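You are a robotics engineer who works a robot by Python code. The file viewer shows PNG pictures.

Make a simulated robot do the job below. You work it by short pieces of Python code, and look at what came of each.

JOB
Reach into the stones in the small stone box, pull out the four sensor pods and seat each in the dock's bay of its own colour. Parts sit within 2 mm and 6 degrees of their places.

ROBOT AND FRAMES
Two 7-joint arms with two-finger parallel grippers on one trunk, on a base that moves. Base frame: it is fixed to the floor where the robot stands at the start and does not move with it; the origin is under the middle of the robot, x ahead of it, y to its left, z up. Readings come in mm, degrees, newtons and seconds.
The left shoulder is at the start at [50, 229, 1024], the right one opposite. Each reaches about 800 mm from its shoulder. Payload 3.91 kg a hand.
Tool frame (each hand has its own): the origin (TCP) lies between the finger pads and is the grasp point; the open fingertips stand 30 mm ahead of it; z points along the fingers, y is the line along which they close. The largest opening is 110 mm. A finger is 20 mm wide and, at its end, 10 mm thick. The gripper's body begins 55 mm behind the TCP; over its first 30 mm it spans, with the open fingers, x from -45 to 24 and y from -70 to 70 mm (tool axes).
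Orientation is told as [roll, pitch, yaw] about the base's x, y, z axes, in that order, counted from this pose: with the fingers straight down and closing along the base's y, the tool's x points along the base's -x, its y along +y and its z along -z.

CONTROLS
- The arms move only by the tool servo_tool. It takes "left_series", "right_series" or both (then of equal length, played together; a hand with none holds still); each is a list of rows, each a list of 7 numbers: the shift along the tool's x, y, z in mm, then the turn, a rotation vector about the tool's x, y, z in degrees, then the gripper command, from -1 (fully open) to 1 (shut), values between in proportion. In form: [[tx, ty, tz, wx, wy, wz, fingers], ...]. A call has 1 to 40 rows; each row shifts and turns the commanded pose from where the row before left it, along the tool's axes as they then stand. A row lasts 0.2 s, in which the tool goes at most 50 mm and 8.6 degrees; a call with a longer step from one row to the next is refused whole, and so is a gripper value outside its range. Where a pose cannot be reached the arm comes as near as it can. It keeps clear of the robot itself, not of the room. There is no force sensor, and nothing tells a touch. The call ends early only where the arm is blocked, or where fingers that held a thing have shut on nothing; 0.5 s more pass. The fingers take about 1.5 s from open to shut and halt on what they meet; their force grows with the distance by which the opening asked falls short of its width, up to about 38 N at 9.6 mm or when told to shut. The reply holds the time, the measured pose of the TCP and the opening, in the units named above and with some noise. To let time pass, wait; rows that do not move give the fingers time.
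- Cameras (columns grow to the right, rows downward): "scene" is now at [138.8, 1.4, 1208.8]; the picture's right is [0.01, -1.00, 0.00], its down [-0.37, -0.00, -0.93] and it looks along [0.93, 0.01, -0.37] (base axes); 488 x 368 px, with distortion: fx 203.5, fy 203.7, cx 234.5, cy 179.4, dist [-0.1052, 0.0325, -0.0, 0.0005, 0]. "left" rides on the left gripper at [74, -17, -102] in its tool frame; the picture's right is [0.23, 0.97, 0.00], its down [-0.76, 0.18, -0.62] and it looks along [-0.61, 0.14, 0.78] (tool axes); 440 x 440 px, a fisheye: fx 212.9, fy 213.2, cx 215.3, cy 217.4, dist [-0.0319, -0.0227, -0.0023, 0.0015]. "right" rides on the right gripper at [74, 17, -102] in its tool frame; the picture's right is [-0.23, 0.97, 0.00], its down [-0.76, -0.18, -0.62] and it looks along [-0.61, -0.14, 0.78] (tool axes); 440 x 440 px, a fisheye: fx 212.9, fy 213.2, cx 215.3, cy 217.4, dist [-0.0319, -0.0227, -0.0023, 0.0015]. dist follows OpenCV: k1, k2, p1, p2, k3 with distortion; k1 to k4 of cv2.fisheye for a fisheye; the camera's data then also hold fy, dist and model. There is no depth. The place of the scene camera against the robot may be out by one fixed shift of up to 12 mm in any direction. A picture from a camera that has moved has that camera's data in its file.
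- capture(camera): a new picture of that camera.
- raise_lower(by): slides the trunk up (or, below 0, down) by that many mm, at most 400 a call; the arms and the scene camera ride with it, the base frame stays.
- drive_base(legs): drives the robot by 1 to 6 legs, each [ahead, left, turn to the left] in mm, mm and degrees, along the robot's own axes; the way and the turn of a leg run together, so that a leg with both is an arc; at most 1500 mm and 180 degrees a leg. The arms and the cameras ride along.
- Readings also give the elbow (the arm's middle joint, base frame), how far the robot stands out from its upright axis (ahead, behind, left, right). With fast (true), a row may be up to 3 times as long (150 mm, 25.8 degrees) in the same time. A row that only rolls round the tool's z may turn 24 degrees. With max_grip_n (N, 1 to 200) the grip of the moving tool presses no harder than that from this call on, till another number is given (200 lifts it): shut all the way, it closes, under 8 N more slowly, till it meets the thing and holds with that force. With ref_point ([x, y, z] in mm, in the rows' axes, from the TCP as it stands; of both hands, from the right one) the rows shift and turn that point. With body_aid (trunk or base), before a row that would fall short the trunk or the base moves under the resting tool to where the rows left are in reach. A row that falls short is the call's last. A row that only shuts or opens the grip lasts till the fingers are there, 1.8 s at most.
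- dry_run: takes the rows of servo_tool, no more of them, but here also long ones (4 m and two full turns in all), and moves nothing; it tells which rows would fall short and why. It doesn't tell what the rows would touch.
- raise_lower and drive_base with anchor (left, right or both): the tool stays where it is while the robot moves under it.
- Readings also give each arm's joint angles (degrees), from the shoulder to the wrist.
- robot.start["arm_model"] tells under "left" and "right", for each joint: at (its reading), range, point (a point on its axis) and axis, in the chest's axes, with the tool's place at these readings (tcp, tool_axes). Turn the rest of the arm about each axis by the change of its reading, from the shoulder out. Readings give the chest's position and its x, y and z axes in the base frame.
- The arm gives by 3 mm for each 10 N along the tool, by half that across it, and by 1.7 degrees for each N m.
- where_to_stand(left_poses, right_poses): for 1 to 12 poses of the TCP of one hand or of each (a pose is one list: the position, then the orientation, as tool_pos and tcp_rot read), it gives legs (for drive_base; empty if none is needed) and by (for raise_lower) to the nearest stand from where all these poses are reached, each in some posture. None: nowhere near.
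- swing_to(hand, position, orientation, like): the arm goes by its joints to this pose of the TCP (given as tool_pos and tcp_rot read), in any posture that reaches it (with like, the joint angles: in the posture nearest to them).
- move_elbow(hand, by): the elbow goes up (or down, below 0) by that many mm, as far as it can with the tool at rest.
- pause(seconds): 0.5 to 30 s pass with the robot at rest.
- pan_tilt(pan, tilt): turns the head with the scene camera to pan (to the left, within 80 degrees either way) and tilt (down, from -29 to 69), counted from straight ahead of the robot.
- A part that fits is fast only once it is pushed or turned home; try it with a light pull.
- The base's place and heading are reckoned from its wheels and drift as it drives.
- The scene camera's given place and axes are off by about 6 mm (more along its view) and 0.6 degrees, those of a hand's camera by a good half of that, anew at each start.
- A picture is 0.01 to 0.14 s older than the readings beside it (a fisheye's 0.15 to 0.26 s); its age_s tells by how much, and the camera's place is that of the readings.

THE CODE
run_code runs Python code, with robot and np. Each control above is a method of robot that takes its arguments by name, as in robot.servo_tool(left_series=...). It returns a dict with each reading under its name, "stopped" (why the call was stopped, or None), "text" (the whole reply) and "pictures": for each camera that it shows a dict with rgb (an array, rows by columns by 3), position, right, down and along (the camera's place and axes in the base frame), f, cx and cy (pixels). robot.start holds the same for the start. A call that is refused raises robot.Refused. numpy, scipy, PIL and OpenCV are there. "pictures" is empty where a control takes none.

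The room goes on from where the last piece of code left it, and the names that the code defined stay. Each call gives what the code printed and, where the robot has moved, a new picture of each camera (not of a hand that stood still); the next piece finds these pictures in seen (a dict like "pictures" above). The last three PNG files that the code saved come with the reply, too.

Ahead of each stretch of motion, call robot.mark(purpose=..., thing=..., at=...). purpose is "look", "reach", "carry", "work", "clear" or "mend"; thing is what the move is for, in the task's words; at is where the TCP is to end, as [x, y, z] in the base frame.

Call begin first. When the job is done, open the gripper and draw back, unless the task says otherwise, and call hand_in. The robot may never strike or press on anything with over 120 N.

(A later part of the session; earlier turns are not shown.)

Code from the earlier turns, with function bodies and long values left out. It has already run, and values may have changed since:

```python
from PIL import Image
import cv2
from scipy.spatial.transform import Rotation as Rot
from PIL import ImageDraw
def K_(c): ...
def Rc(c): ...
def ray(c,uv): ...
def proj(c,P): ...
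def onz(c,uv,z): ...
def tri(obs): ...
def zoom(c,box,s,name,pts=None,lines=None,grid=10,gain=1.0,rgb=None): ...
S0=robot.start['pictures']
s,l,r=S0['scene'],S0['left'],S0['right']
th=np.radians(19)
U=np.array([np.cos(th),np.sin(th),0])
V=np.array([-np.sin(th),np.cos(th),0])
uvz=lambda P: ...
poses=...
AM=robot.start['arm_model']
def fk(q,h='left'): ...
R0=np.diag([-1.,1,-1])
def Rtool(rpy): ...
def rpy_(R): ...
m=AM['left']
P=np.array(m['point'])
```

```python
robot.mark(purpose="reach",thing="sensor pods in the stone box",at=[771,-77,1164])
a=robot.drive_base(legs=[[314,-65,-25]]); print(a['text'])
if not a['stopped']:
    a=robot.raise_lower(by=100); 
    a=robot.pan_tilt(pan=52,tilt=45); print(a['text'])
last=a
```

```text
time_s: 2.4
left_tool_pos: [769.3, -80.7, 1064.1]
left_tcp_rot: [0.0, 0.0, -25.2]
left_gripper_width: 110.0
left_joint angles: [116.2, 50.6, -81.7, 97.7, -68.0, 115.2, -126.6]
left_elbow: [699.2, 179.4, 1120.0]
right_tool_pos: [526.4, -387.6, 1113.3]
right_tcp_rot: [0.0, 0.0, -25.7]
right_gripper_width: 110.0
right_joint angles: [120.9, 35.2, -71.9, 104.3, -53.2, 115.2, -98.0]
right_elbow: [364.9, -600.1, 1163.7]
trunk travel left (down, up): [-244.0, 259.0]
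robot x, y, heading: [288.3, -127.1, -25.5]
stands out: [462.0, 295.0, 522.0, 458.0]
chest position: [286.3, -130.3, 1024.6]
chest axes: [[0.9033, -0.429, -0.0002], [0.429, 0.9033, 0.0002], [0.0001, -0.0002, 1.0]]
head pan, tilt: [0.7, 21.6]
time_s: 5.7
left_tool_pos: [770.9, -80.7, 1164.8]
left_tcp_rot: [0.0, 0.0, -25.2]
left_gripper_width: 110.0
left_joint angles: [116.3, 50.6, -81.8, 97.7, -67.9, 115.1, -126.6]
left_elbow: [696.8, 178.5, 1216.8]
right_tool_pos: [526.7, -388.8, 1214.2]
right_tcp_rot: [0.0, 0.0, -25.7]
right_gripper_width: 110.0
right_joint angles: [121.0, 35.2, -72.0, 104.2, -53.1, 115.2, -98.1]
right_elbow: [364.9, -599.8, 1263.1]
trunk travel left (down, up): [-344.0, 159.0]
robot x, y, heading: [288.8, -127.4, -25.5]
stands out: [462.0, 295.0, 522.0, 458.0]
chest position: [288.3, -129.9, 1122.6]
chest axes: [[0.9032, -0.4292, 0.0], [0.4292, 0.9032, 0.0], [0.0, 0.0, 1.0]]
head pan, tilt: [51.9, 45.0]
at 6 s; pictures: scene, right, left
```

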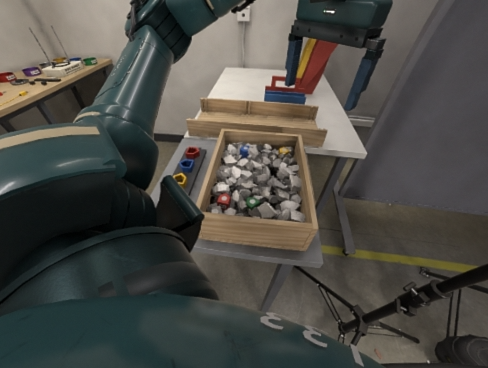

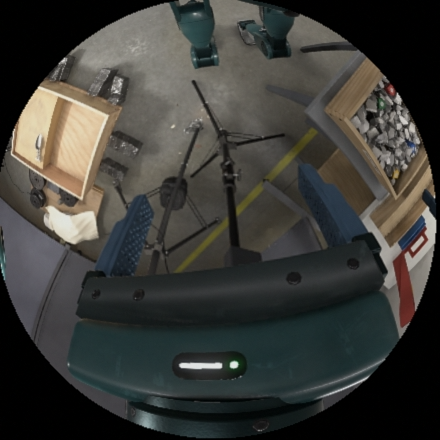

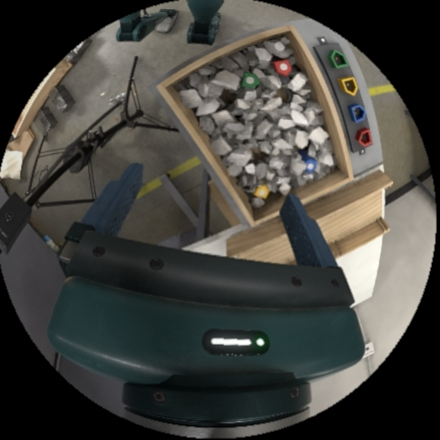

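```python
def snap(cam,n=6):
    ps=[robot.capture(camera=cam) for i in range(n)]
    cs=[p['pictures'][cam] for p in ps]
    c=dict(cs[-1]); c['rgb']=np.mean([x['rgb'].astype(float) for x in cs],0)
    for k in ('position','right','down','along'): c[k]=np.mean([x[k] for x in cs],0)
    c['sd']=np.std([x['position'] for x in cs],0); c['raw']=cs; c['reply']=ps
    return c
L1=snap('left');S1=snap('scene');R1=snap('right',3)
print(L1['reply'][0]['text'],L1['reply'][0].keys()); print(L1['sd'],L1['position'],S1['sd'],S1['position'])
print([x['position'] for x in L1['raw']],[x['along'] for x in L1['raw']])
zoom(L1,(200,20,390,220),6,'l.png')
zoom(S1,(165,120,325,255),8,'s.png')
zoom(R1,(320,50,440,200),7,'r.png')
```

```text
taken dict_keys(['stopped', 'text', 'taken', 'pictures'])
[1.13686838e-13 0.00000000e+00 0.00000000e+00] [ 696.2  -65.  1266.7] [5.68434189e-14 0.00000000e+00 0.00000000e+00] [ 398.4 -100.7 1266.2]
[array([ 696.2,  -65. , 1266.7]), array([ 696.2,  -65. , 1266.7]), array([ 696.2,  -65. , 1266.7]), array([ 696.2,  -65. , 1266.7]), array([ 696.2,  -65. , 1266.7]), array([ 696.2,  -65. , 1266.7])] [array([ 0.6089, -0.1326, -0.7822]), array([ 0.6089, -0.1326, -0.7822]), array([ 0.6089, -0.1326, -0.7822]), array([ 0.6089, -0.1326, -0.7822]), array([ 0.6089, -0.1326, -0.7822]), array([ 0.6089, -0.1326, -0.7822])]
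at 6 s; pictures: l.png, s.png, r.png
```

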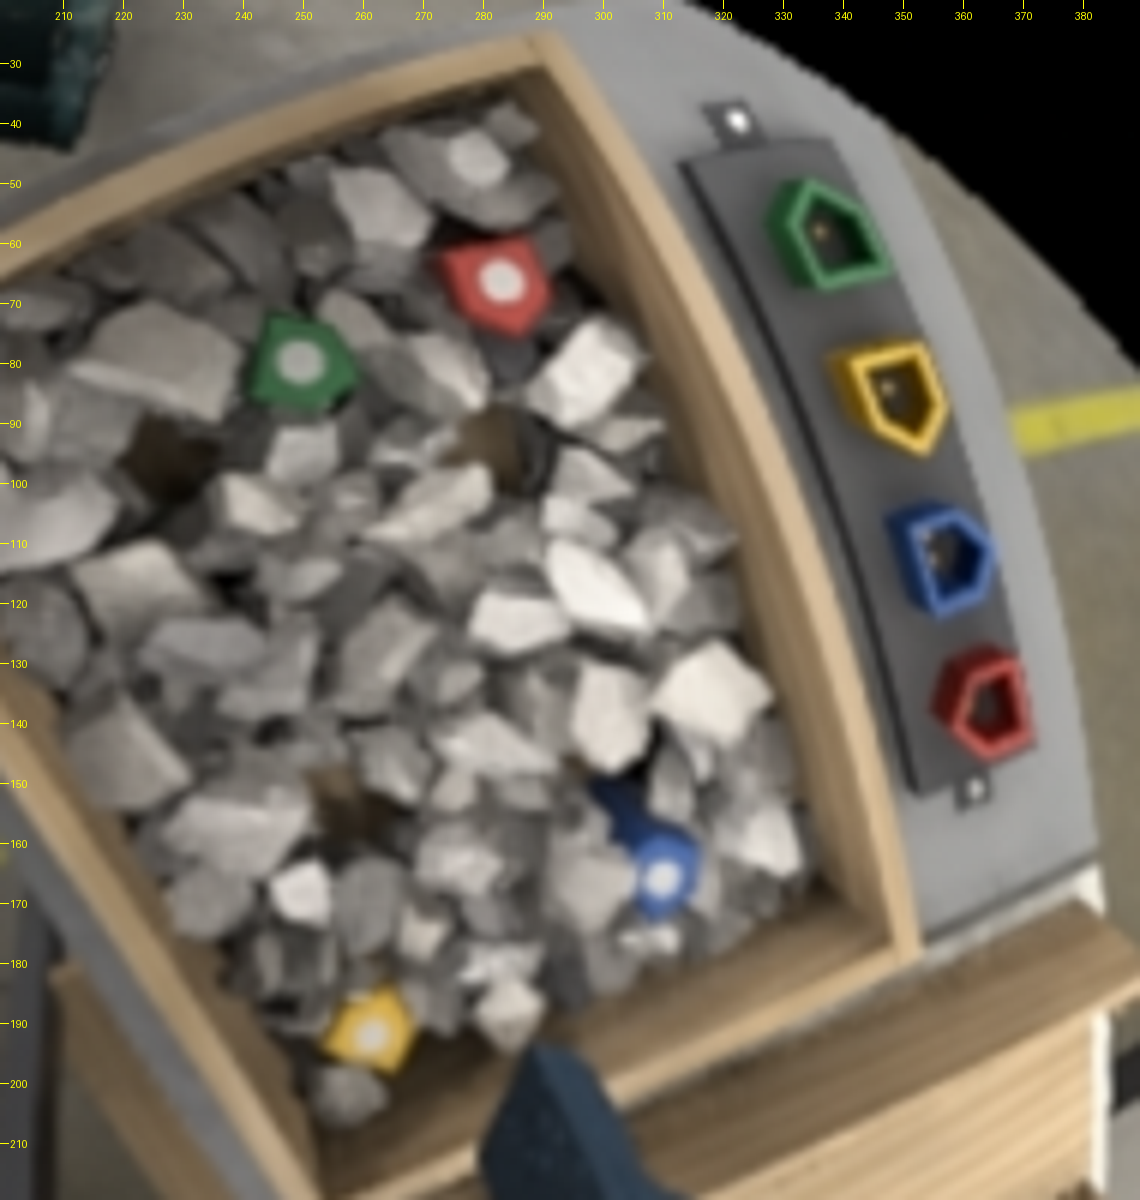

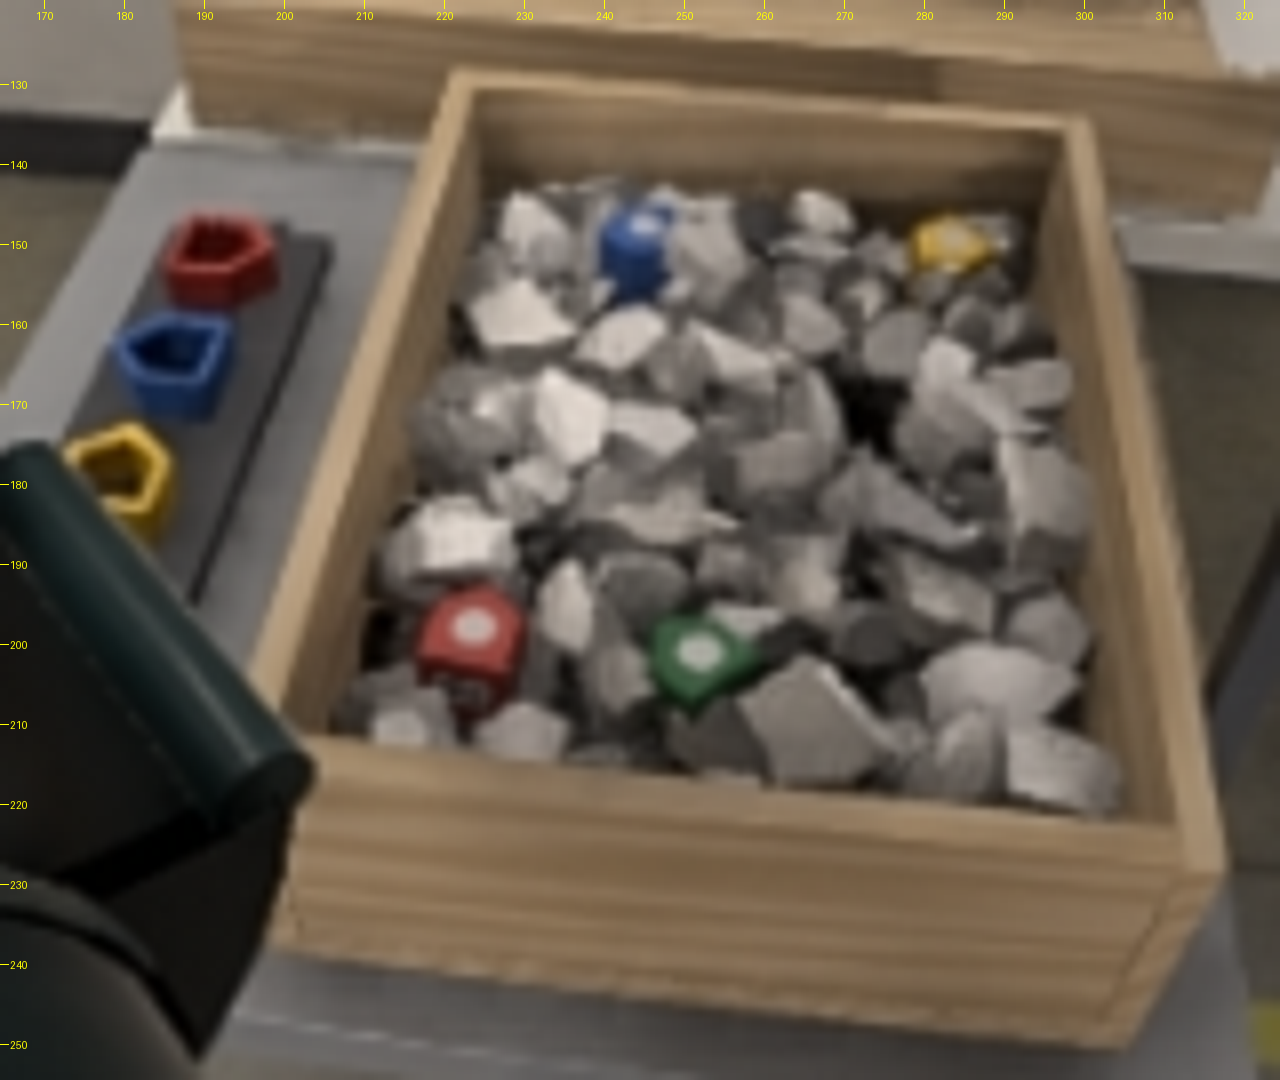

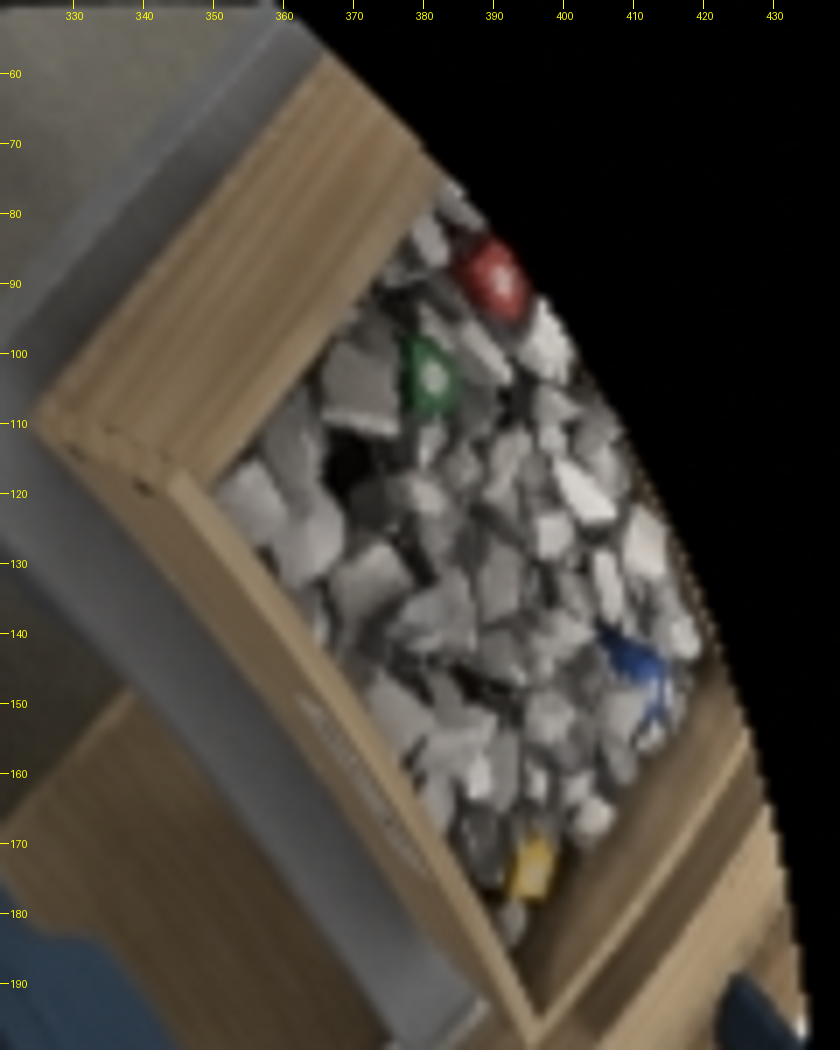

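```python
obs=dict(red=[(283,66.5),(223.6,197.8),(391,89.5)],green=[(249.5,79.8),(251.8,201),(381.4,103.5)],blue=[(309.8,165.6),(245.4,147.5),(413.7,147.5)],yellow=[(261.3,192),(283,149.5),(396,174)],
 NR=[(158.5,87.5),(317.5,228),(343.5,118.7)],FR=[(250.3,226),(300.6,134),(395.6,199.5)],FL=[(353,179),(220.6,128),(427.5,155)])
for k,o in obs.items():
    P,e=tri(list(zip((L1,S1,R1),o))); print(k,P.round(1),uvz(P),e)
def plane_view(c,O,ex,ey,half,res,gain=1.0,gamma=1.0):
    # picture right = ex, picture up = ey
    hx,hy=(half,half) if np.isscalar(half) else half
    xs=np.arange(-hx,hx,res)+res/2; ys=np.arange(hy,-hy,-res)-res/2
    X,Y=np.meshgrid(xs,ys); P=np.array(O)+X[...,None]*ex+Y[...,None]*ey
    uv=proj(c,P.reshape(-1,3)).reshape(X.shape+(2,)).astype(np.float32)
    o=cv2.remap(c['rgb'].astype(np.float32),uv[...,0],uv[...,1],cv2.INTER_CUBIC)
    return (255*np.clip(o*gain/255,0,1)**gamma).astype(np.uint8)
def topview(c,u0,v0,z,half,res,grid=20,**kw):
    hx,hy=(half,half) if np.isscalar(half) else half
    a=plane_view(c,U*u0+V*v0+[0,0,z],-V,U,half,res,**kw); im=Image.fromarray(a); d=ImageDraw.Draw(im)
    for v in range(int((v0-hx)//grid+1)*grid,int(v0+hx),grid):
        x=(v0+hx-v)/res; d.line([x,0,x,8],fill=(0,255,255)); d.text((x-10,10),str(v),fill=(0,255,255))
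    for u in range(int((u0-hy)//grid+1)*grid,int(u0+hy),grid):
        y=(u0+hy-u)/res; d.line([0,y,8,y],fill=(0,255,255)); d.text((10,y-5),str(u),fill=(0,255,255))
    return im
topview(L1,775,-220,865,(150,190),0.3).save('a.png')
topview(L1,785,10,835,(60,170),0.25).save('b.png')
topview(S0['left'],690,5,835,(50,50),0.125).save('c.png')
```

```text
red [688.9  68.1 872.6] [ 674. -160.  873.] [array([ 3.5, -1. ]), array([ 2.4, -2.2]), array([-2.3, -1.7])]
green [710.9  -0.  873.2] [ 672. -231.  873.] [array([ 3.4, -1.2]), array([ 2.5, -2.3]), array([-2.2, -1.7])]
blue [902.1 103.8 879.1] [ 887. -196.  879.] [array([ 3.4, -1.1]), array([ 2., -2.]), array([-1.9, -1.5])]
yellow [954.1  -9.7 872.8] [ 899. -320.  873.] [array([ 3.3, -0.8]), array([ 2.5, -1.5]), array([-1.3, -1.6])]
NR [ 685.8 -157.9  895.7] [ 597. -373.  896.] [array([ 1.8, -2.3]), array([ 0.9, -2.8]), array([-2.1, -0.2])]
FR [1020.6  -46.7  904. ] [ 950. -376.  904.] [array([ 3.2, -0.3]), array([ 2.7, -1.2]), array([-0.9, -1.7])]
FL [976.  230.5 870.6] [ 998. -100.  871.] [array([0.7, 5.6]), array([ 3.5, -0. ]), array([-0.3, -6.1])]
at 6 s; pictures: a.png, b.png, c.png
```

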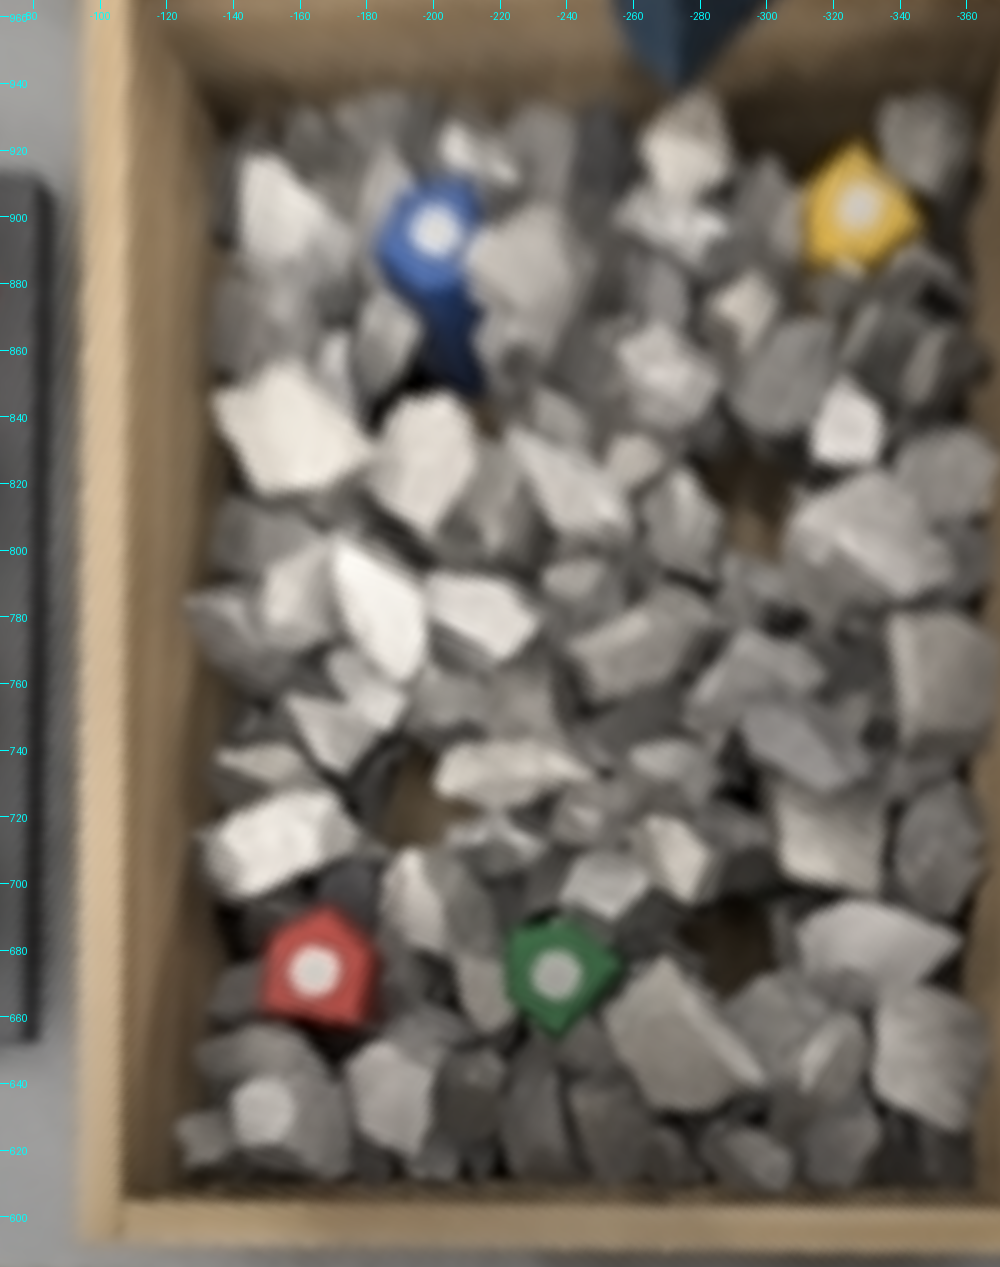

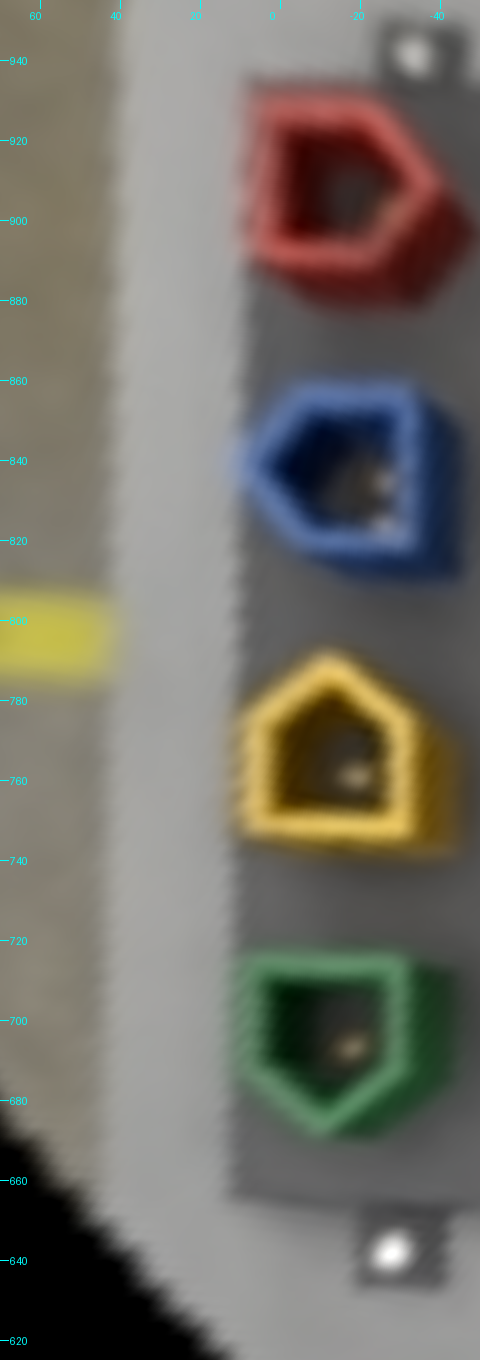

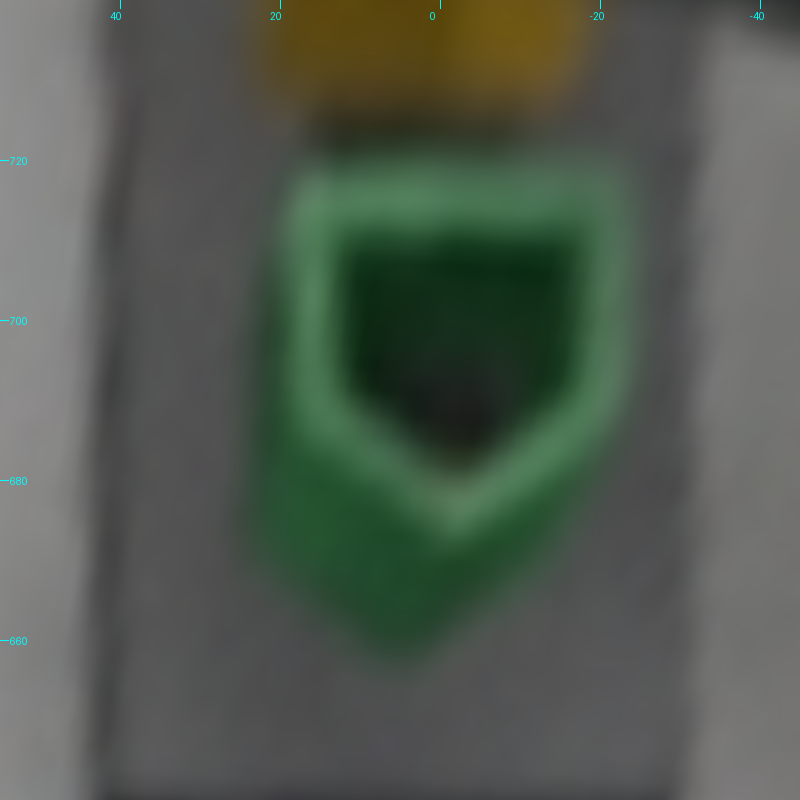

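```python
from scipy.spatial.transform import Slerp
def gcmd(w): return float(np.clip(1-2*w/110,-1,1))
class St: pass
st=St(); st.p=np.array([770.3,-80.8,1164.4]); st.R=Rtool([0,0,-25.2]); st.g=-1.0
def rows_from(poses,gs,p=None,R=None):
    p=st.p.copy() if p is None else p; R=st.R.copy() if R is None else R; rows=[]
    for (q,Q),g in zip(poses,gs):
        rows.append([*map(float,R.T@(q-p)),*map(float,Rot.from_matrix(R.T@Q).as_rotvec(degrees=True)),float(g)]); p,R=q,Q
    return rows
def plan(wps,vmax=40,wmax=8.2,blend=25,ease=True):
    # wps: list of (pos,R); corners are rounded over about 'blend' mm
    P=[st.p]+[np.array(w[0],float) for w in wps]; Rs=[st.R]+[w[1] for w in wps]
    T=[0]
    for i in range(1,len(P)):
        T.append(T[-1]+max(np.linalg.norm(P[i]-P[i-1])/vmax,np.degrees(Rot.from_matrix(Rs[i-1].T@Rs[i]).magnitude())/wmax,1e-3))
    T=np.array(T); P=np.array(P); sl=Slerp(T,Rot.from_matrix(Rs))
    def pos(t):
        for i in range(1,len(P)-1):
            la,lb=np.linalg.norm(P[i]-P[i-1]),np.linalg.norm(P[i+1]-P[i])
            fa,fb=min(.45,blend/max(la,1e-6)),min(.45,blend/max(lb,1e-6))
            ta,tb=T[i]-fa*(T[i]-T[i-1]),T[i]+fb*(T[i+1]-T[i])
            if ta<t<tb:
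                u=(t-ta)/(tb-ta); A=P[i]+fa*(P[i-1]-P[i]); B=P[i]+fb*(P[i+1]-P[i])
                return (1-u)**2*A+2*u*(1-u)*P[i]+u*u*B
        return np.array([np.interp(t,T,P[:,k]) for k in range(3)])
    n=1
    while True:
        w=np.minimum(1,np.minimum(np.arange(1,n+1),np.arange(n,0,-1))/2.6) if ease else np.ones(n)
        if w.sum()>=T[-1]: break
        n+=1
    ts=np.minimum(np.cumsum(w)/w.sum()*T[-1],T[-1])
    return [(pos(t),sl(t).as_matrix()) for t in ts]
LOG=[]
def go(wps,w=None,g=None,dry=False,kw={},**k):
    global last
    ps=plan(wps,**k); g1=st.g if (w is None and g is None) else (gcmd(w) if g is None else g)
    gs=np.linspace(st.g,g1,len(ps)+1)[1:]
    rows=rows_from(ps,gs)
    if dry: print(len(rows),'rows',robot.dry_run(left_series=rows)['text']); return
    a=robot.servo_tool(left_series=rows,**kw); last=a
    st.p,st.R,st.g=ps[-1][0],ps[-1][1],g1
    rep(a); return a
def rep(a):
    LOG.append((st.p.copy(),st.R.copy(),{k:v for k,v in a.items() if k!='pictures'}))
    print('stopped',a['stopped'],'t',a['time_s'],'\n cmd',st.p.round(1),rpy_(st.R).round(1),'\n meas',a['left_tool_pos'],a['left_tcp_rot'],'w',a['left_gripper_width'],'\n q',a['left_joint angles'],'elbow',a['left_elbow'],'chest',a['chest position'])
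    if a['stopped']: print(a['text'])
go([([712,-3,985],Rtool([0,0,64]))],w=52,dry=True)
```

```text
13 rows every row is in reach
at 6 s; pictures: scene
```

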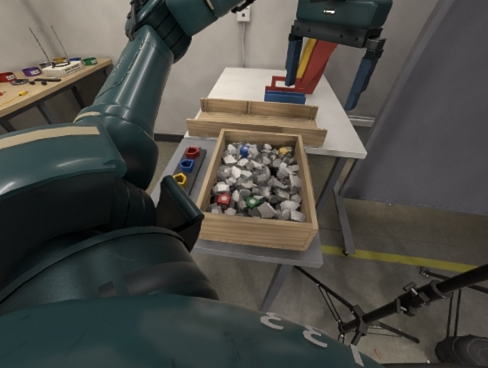

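```python
VIEWS={}
def keep(name,c,a):
    c['tp']=np.array(a['left_tool_pos']);c['tR']=Rtool(a['left_tcp_rot']);c['w']=a['left_gripper_width'];c['cp']=st.p.copy();c['cR']=st.R.copy();c['q']=a['left_joint angles'];c['chest']=(a['chest position'],a['chest axes'])
    c.pop('raw',None);c.pop('reply',None);VIEWS[name]=c;return c
keep('L1',L1,last);keep('S1',S1,last)
robot.mark(purpose="reach",thing="green sensor pod",at=[712,-3,985])
a=go([([712,-3,985],Rtool([0,0,64]))],w=52)
L2=keep('L2',snap('left'),a);S2=keep('S2',snap('scene'),a)
print(L2['tR'].T@(L2['position']-L2['tp']),L1['tR'].T@(L1['position']-L1['tp']))
zoom(L2,(40,0,400,290),4,'l.png',grid=20)
```

```text
stopped None t 8.8 
 cmd [712.  -3. 985.] [ 0.  0. 64.] 
 meas [710.9, -2.3, 983.7] [0.0, 0.1, 63.9] w 52.2 
 q [116.3, 76.7, -107.5, 130.9, -80.2, 92.3, -37.2] elbow [634.4, 287.3, 1160.2] chest [288.4, -129.1, 1124.3]
[  73.76996105  -19.125449   -102.97140403] [  74.2753157   -17.59992836 -101.9       ]
at 9 s; pictures: scene, left, l.png
```

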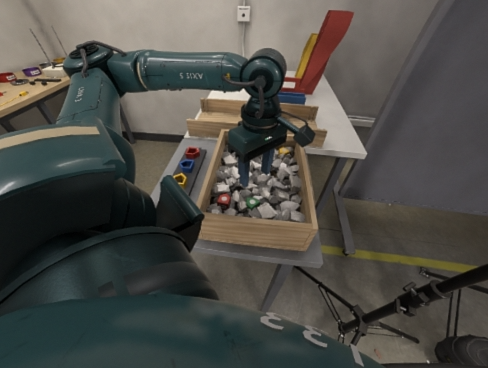

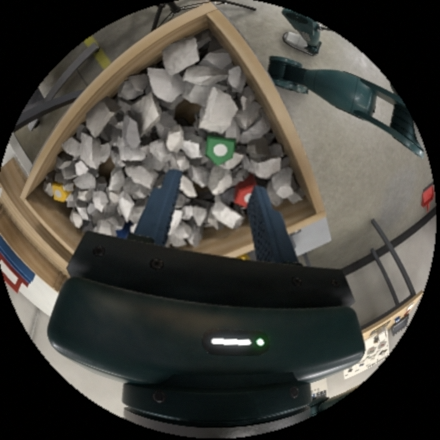

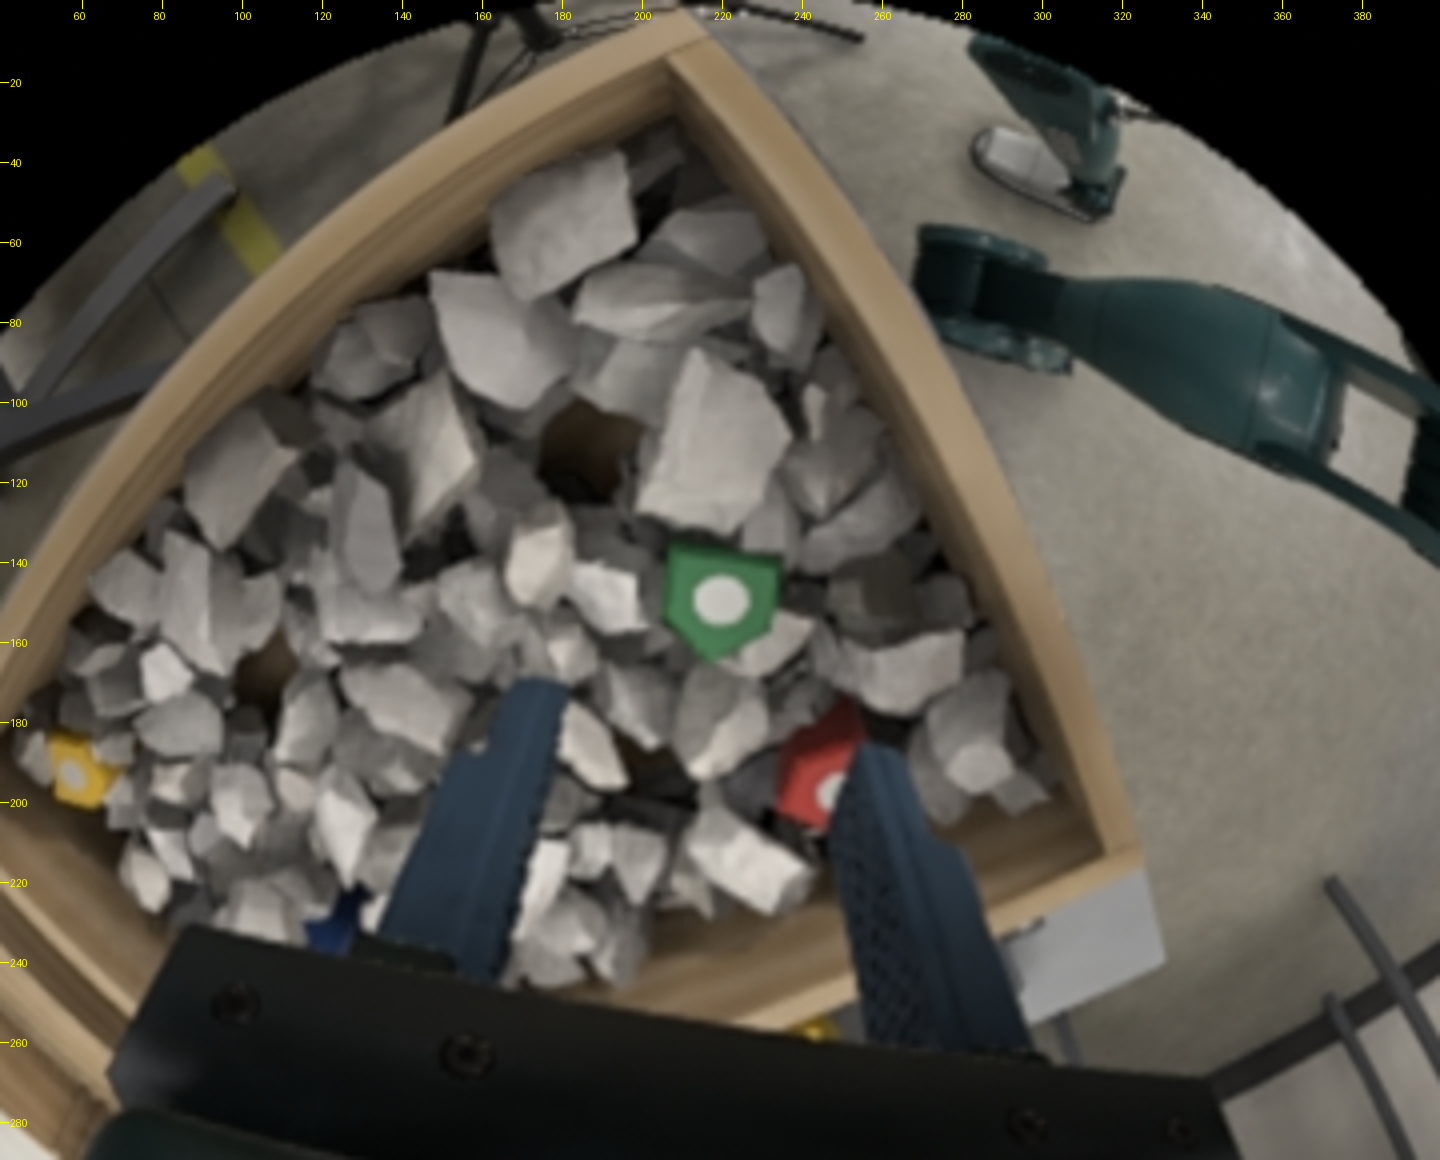

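```python
print(seen['left']['position'],a['pictures']['left']['position'] if a['pictures'] else None,L2['position'])
for c in (L1,L2): print(c['cR'].T@(c['position']-c['cp']),(c['cR'].T@Rc(c)).round(4))
L0=dict(S0['left']); print(R0.T@Rc(L0), R0.T@(L0['position']-[414.3,251.7,1064.4]))
def toolcam(c,dp=(0,0,0),dr=(0,0,0)):
    d=dict(c); R=Rot.from_rotvec(dr,degrees=True).as_matrix()@MR; d['position']=MP+dp; d['right'],d['down'],d['along']=R.T; return d
MR=Rot.from_matrix([L1['cR'].T@Rc(L1),L2['cR'].T@Rc(L2),R0.T@Rc(L0)]).mean().as_matrix(); MP=np.array([74,-17.3,-102.])
def fl(c,w):
    out=[]
    for sg in (-1,1):
        y=sg*w/2; y2=sg*(w/2+10)
        for A,B in [((10,y,30),(10,y,-50)),((-10,y,30),(-10,y,-50)),((10,y,30),(-10,y,30)),((10,y,30),(10,y2,30)),((10,y2,30),(10,y2,0))]:
            out.append(proj(c,np.linspace(A,B,10)))
    return out
zoom(L2,(125,155,305,270),8,'a.png',lines=fl(toolcam(L2),52.2),gain=1.8)
zoom(L0,(70,150,345,280),5,'b.png',lines=fl(toolcam(L0),110),gain=1.5)
```

```text
[ 695.7  -76.8 1086.8] None [ 695.7  -76.8 1086.8]
[  73.77499739  -17.25397808 -102.3       ] [[ 2.229e-01 -7.625e-01 -6.073e-01]
 [ 9.748e-01  1.740e-01  1.393e-01]
 [-5.000e-04 -6.231e-01  7.821e-01]]
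[  73.47645031  -17.70144768 -101.8       ] [[ 2.269e-01 -7.618e-01 -6.067e-01]
 [ 9.739e-01  1.775e-01  1.413e-01]
 [ 1.000e-04 -6.230e-01  7.823e-01]]
[[ 2.29685090e-01 -7.59933818e-01 -6.08066897e-01]
 [ 9.73264812e-01  1.79728439e-01  1.43015015e-01]
 [ 6.04968187e-04 -6.24658531e-01  7.80897787e-01]] [  71.8  -17.9 -102.1]
at 9 s; pictures: a.png, b.png
```

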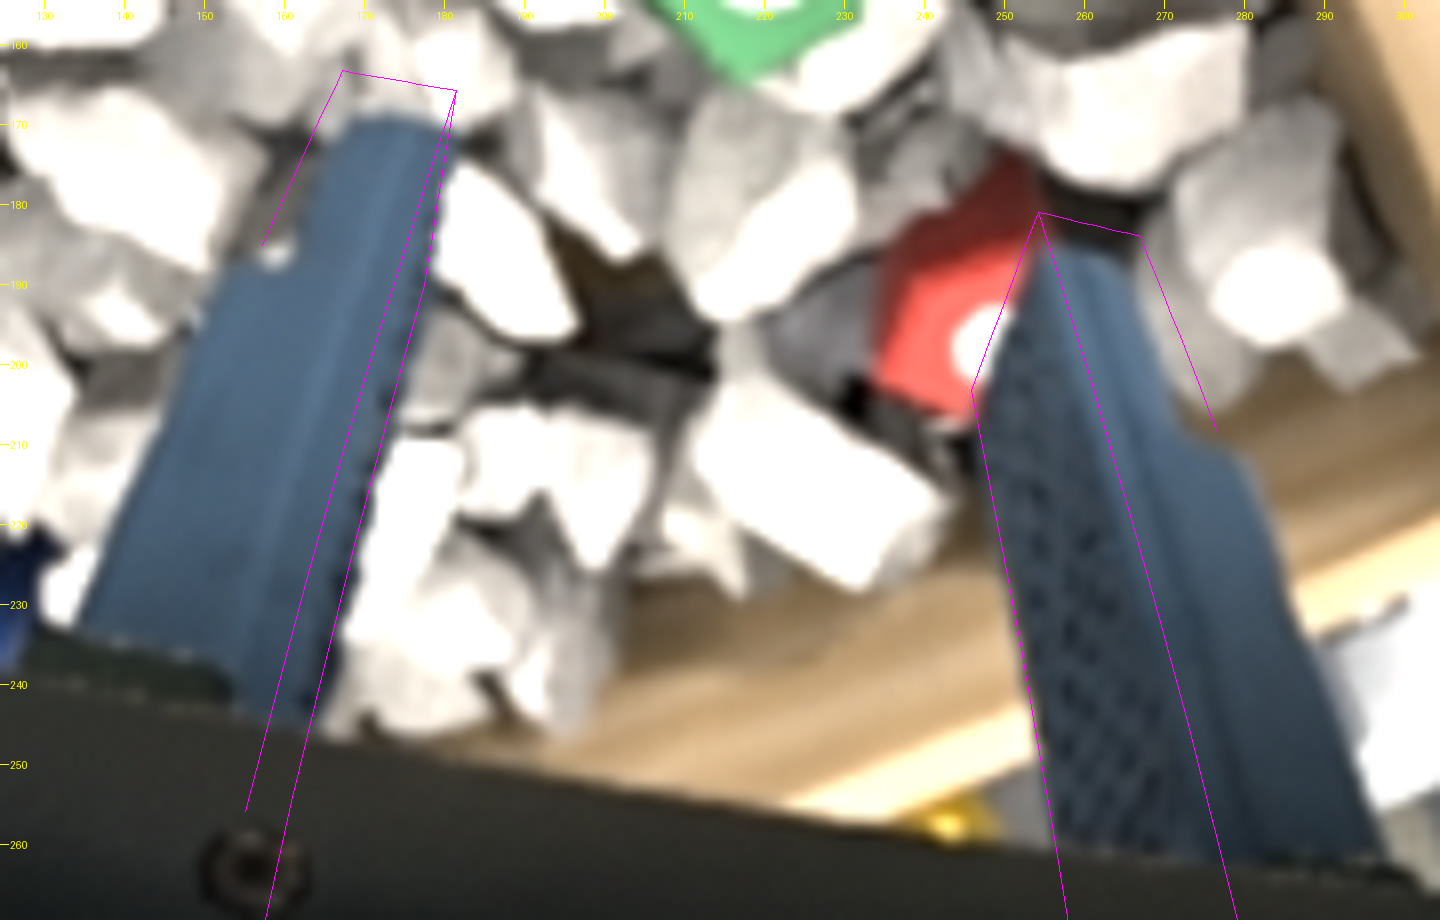

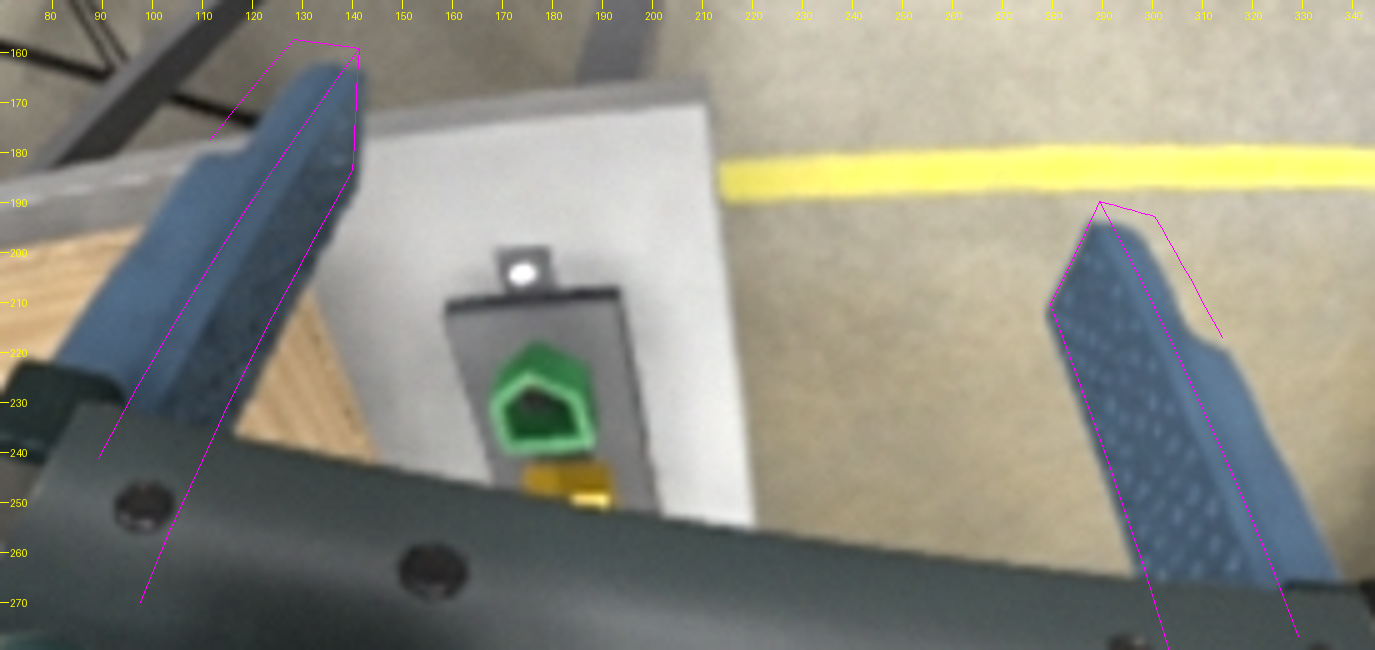

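```python
print(tri([(L1,(249.5,79.8)),(L2,(219.7,149.3))]))
print(tri([(L1,(249.5,79.8)),(L2,(219.7,149.3)),(S2,(251.8,201))]))
print(tri([(L1,(261.3,192)),(L2,(57.5,193))]))
ims=[topview(c,672,-235,871,55,0.16,grid=10) for c in (L2,L1)]
W=Image.new('RGB',(sum(i.width for i in ims),ims[0].height)); x=0
def hcat(ims,name):
    ims=[Image.fromarray(i) if isinstance(i,np.ndarray) else i for i in ims]
    W=Image.new('RGB',(sum(i.width for i in ims),max(i.height for i in ims))); x=0
    for i in ims: W.paste(i,(x,0)); x+=i.width
    W.save(name)
hcat(ims,'a.png')
zoom(L2,(180,115,265,210),12,'b.png',gain=1.3)
```

```text
(array([708.96347417, -11.19966559, 905.48801749]), [array([-0.1, -1.2]), array([-2.5,  0.3])])
(array([710.42161546,   1.28174447, 864.10023795]), [array([ 3.2, -1.6]), array([-1.6, -2. ]), array([1.6, 0.2])])
(array([950.37525633, -13.56012617, 876.34593656]), [array([ 1.8, -1. ]), array([-2. , -1.9])])
at 9 s; pictures: a.png, b.png
```

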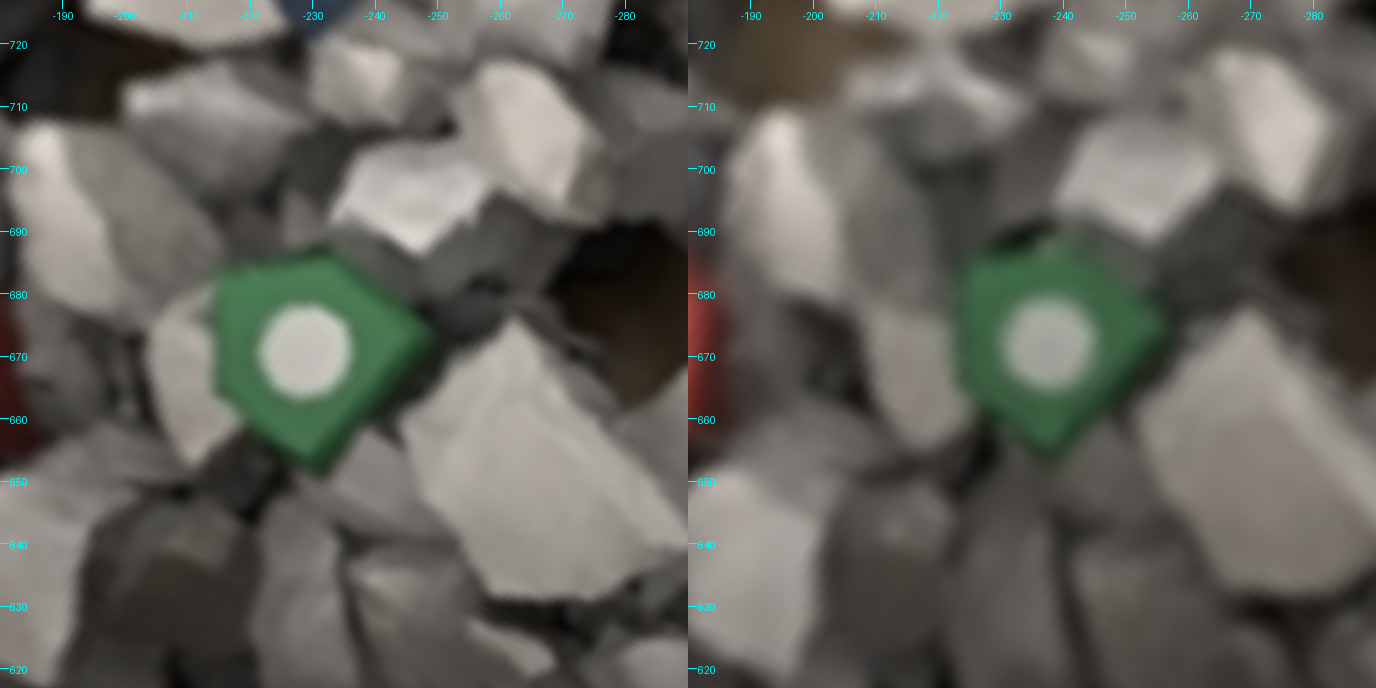

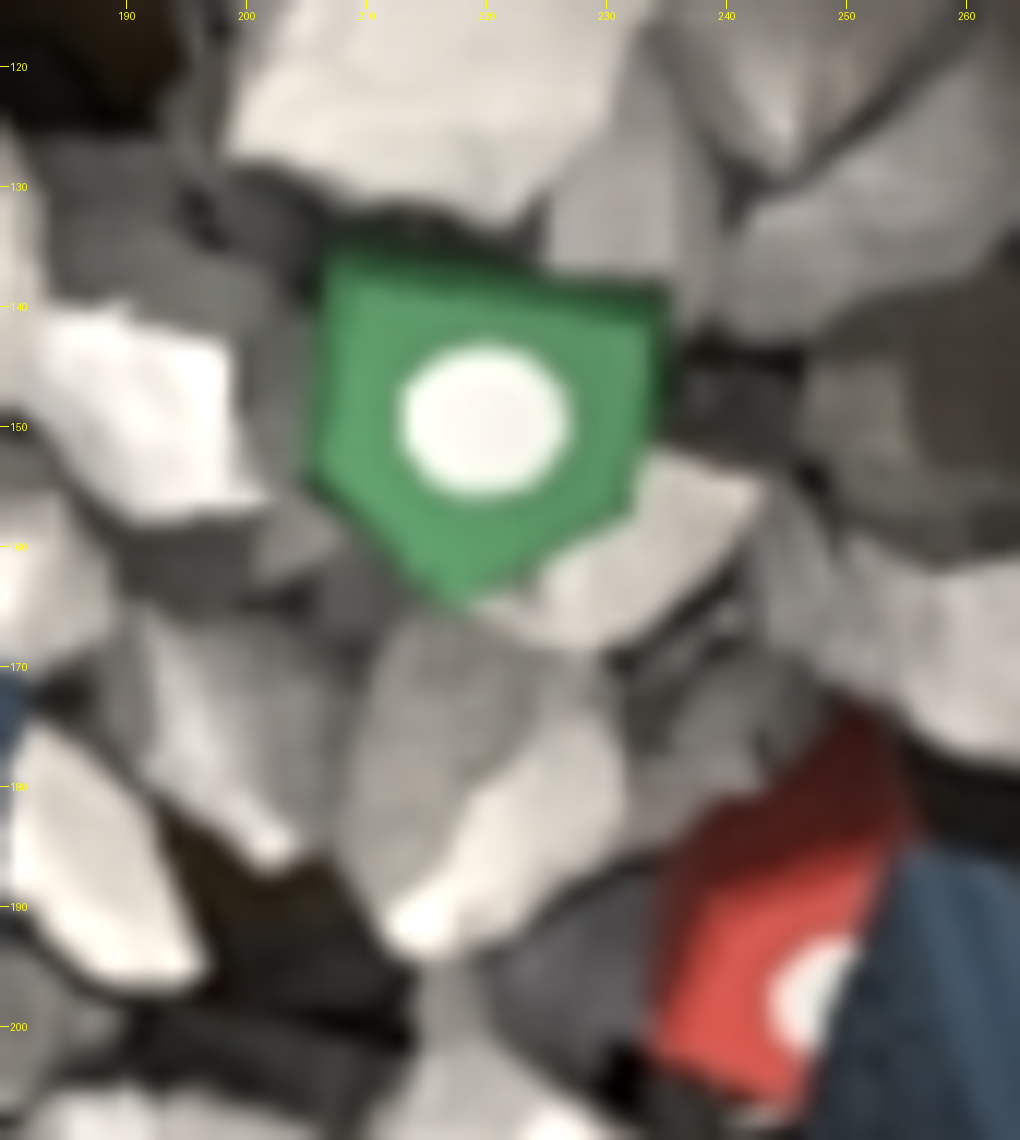

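```python
ims=[topview(c,600,-400,0,900,2.4,grid=200,gain=1.3) for c in (L2,L1)]
hcat(ims,'a.png')
ims=[topview(c,780,-230,900,(190,260),0.5,grid=50,gain=1.2) for c in (L2,L1)]
hcat(ims,'b.png')
ims=[topview(c,780,-230,900,(190,260),0.5,grid=50,gain=1.2) for c in (S1,R1)]
hcat(ims,'c.png')
```

```text
at 9 s; pictures: a.png, b.png, c.png
```

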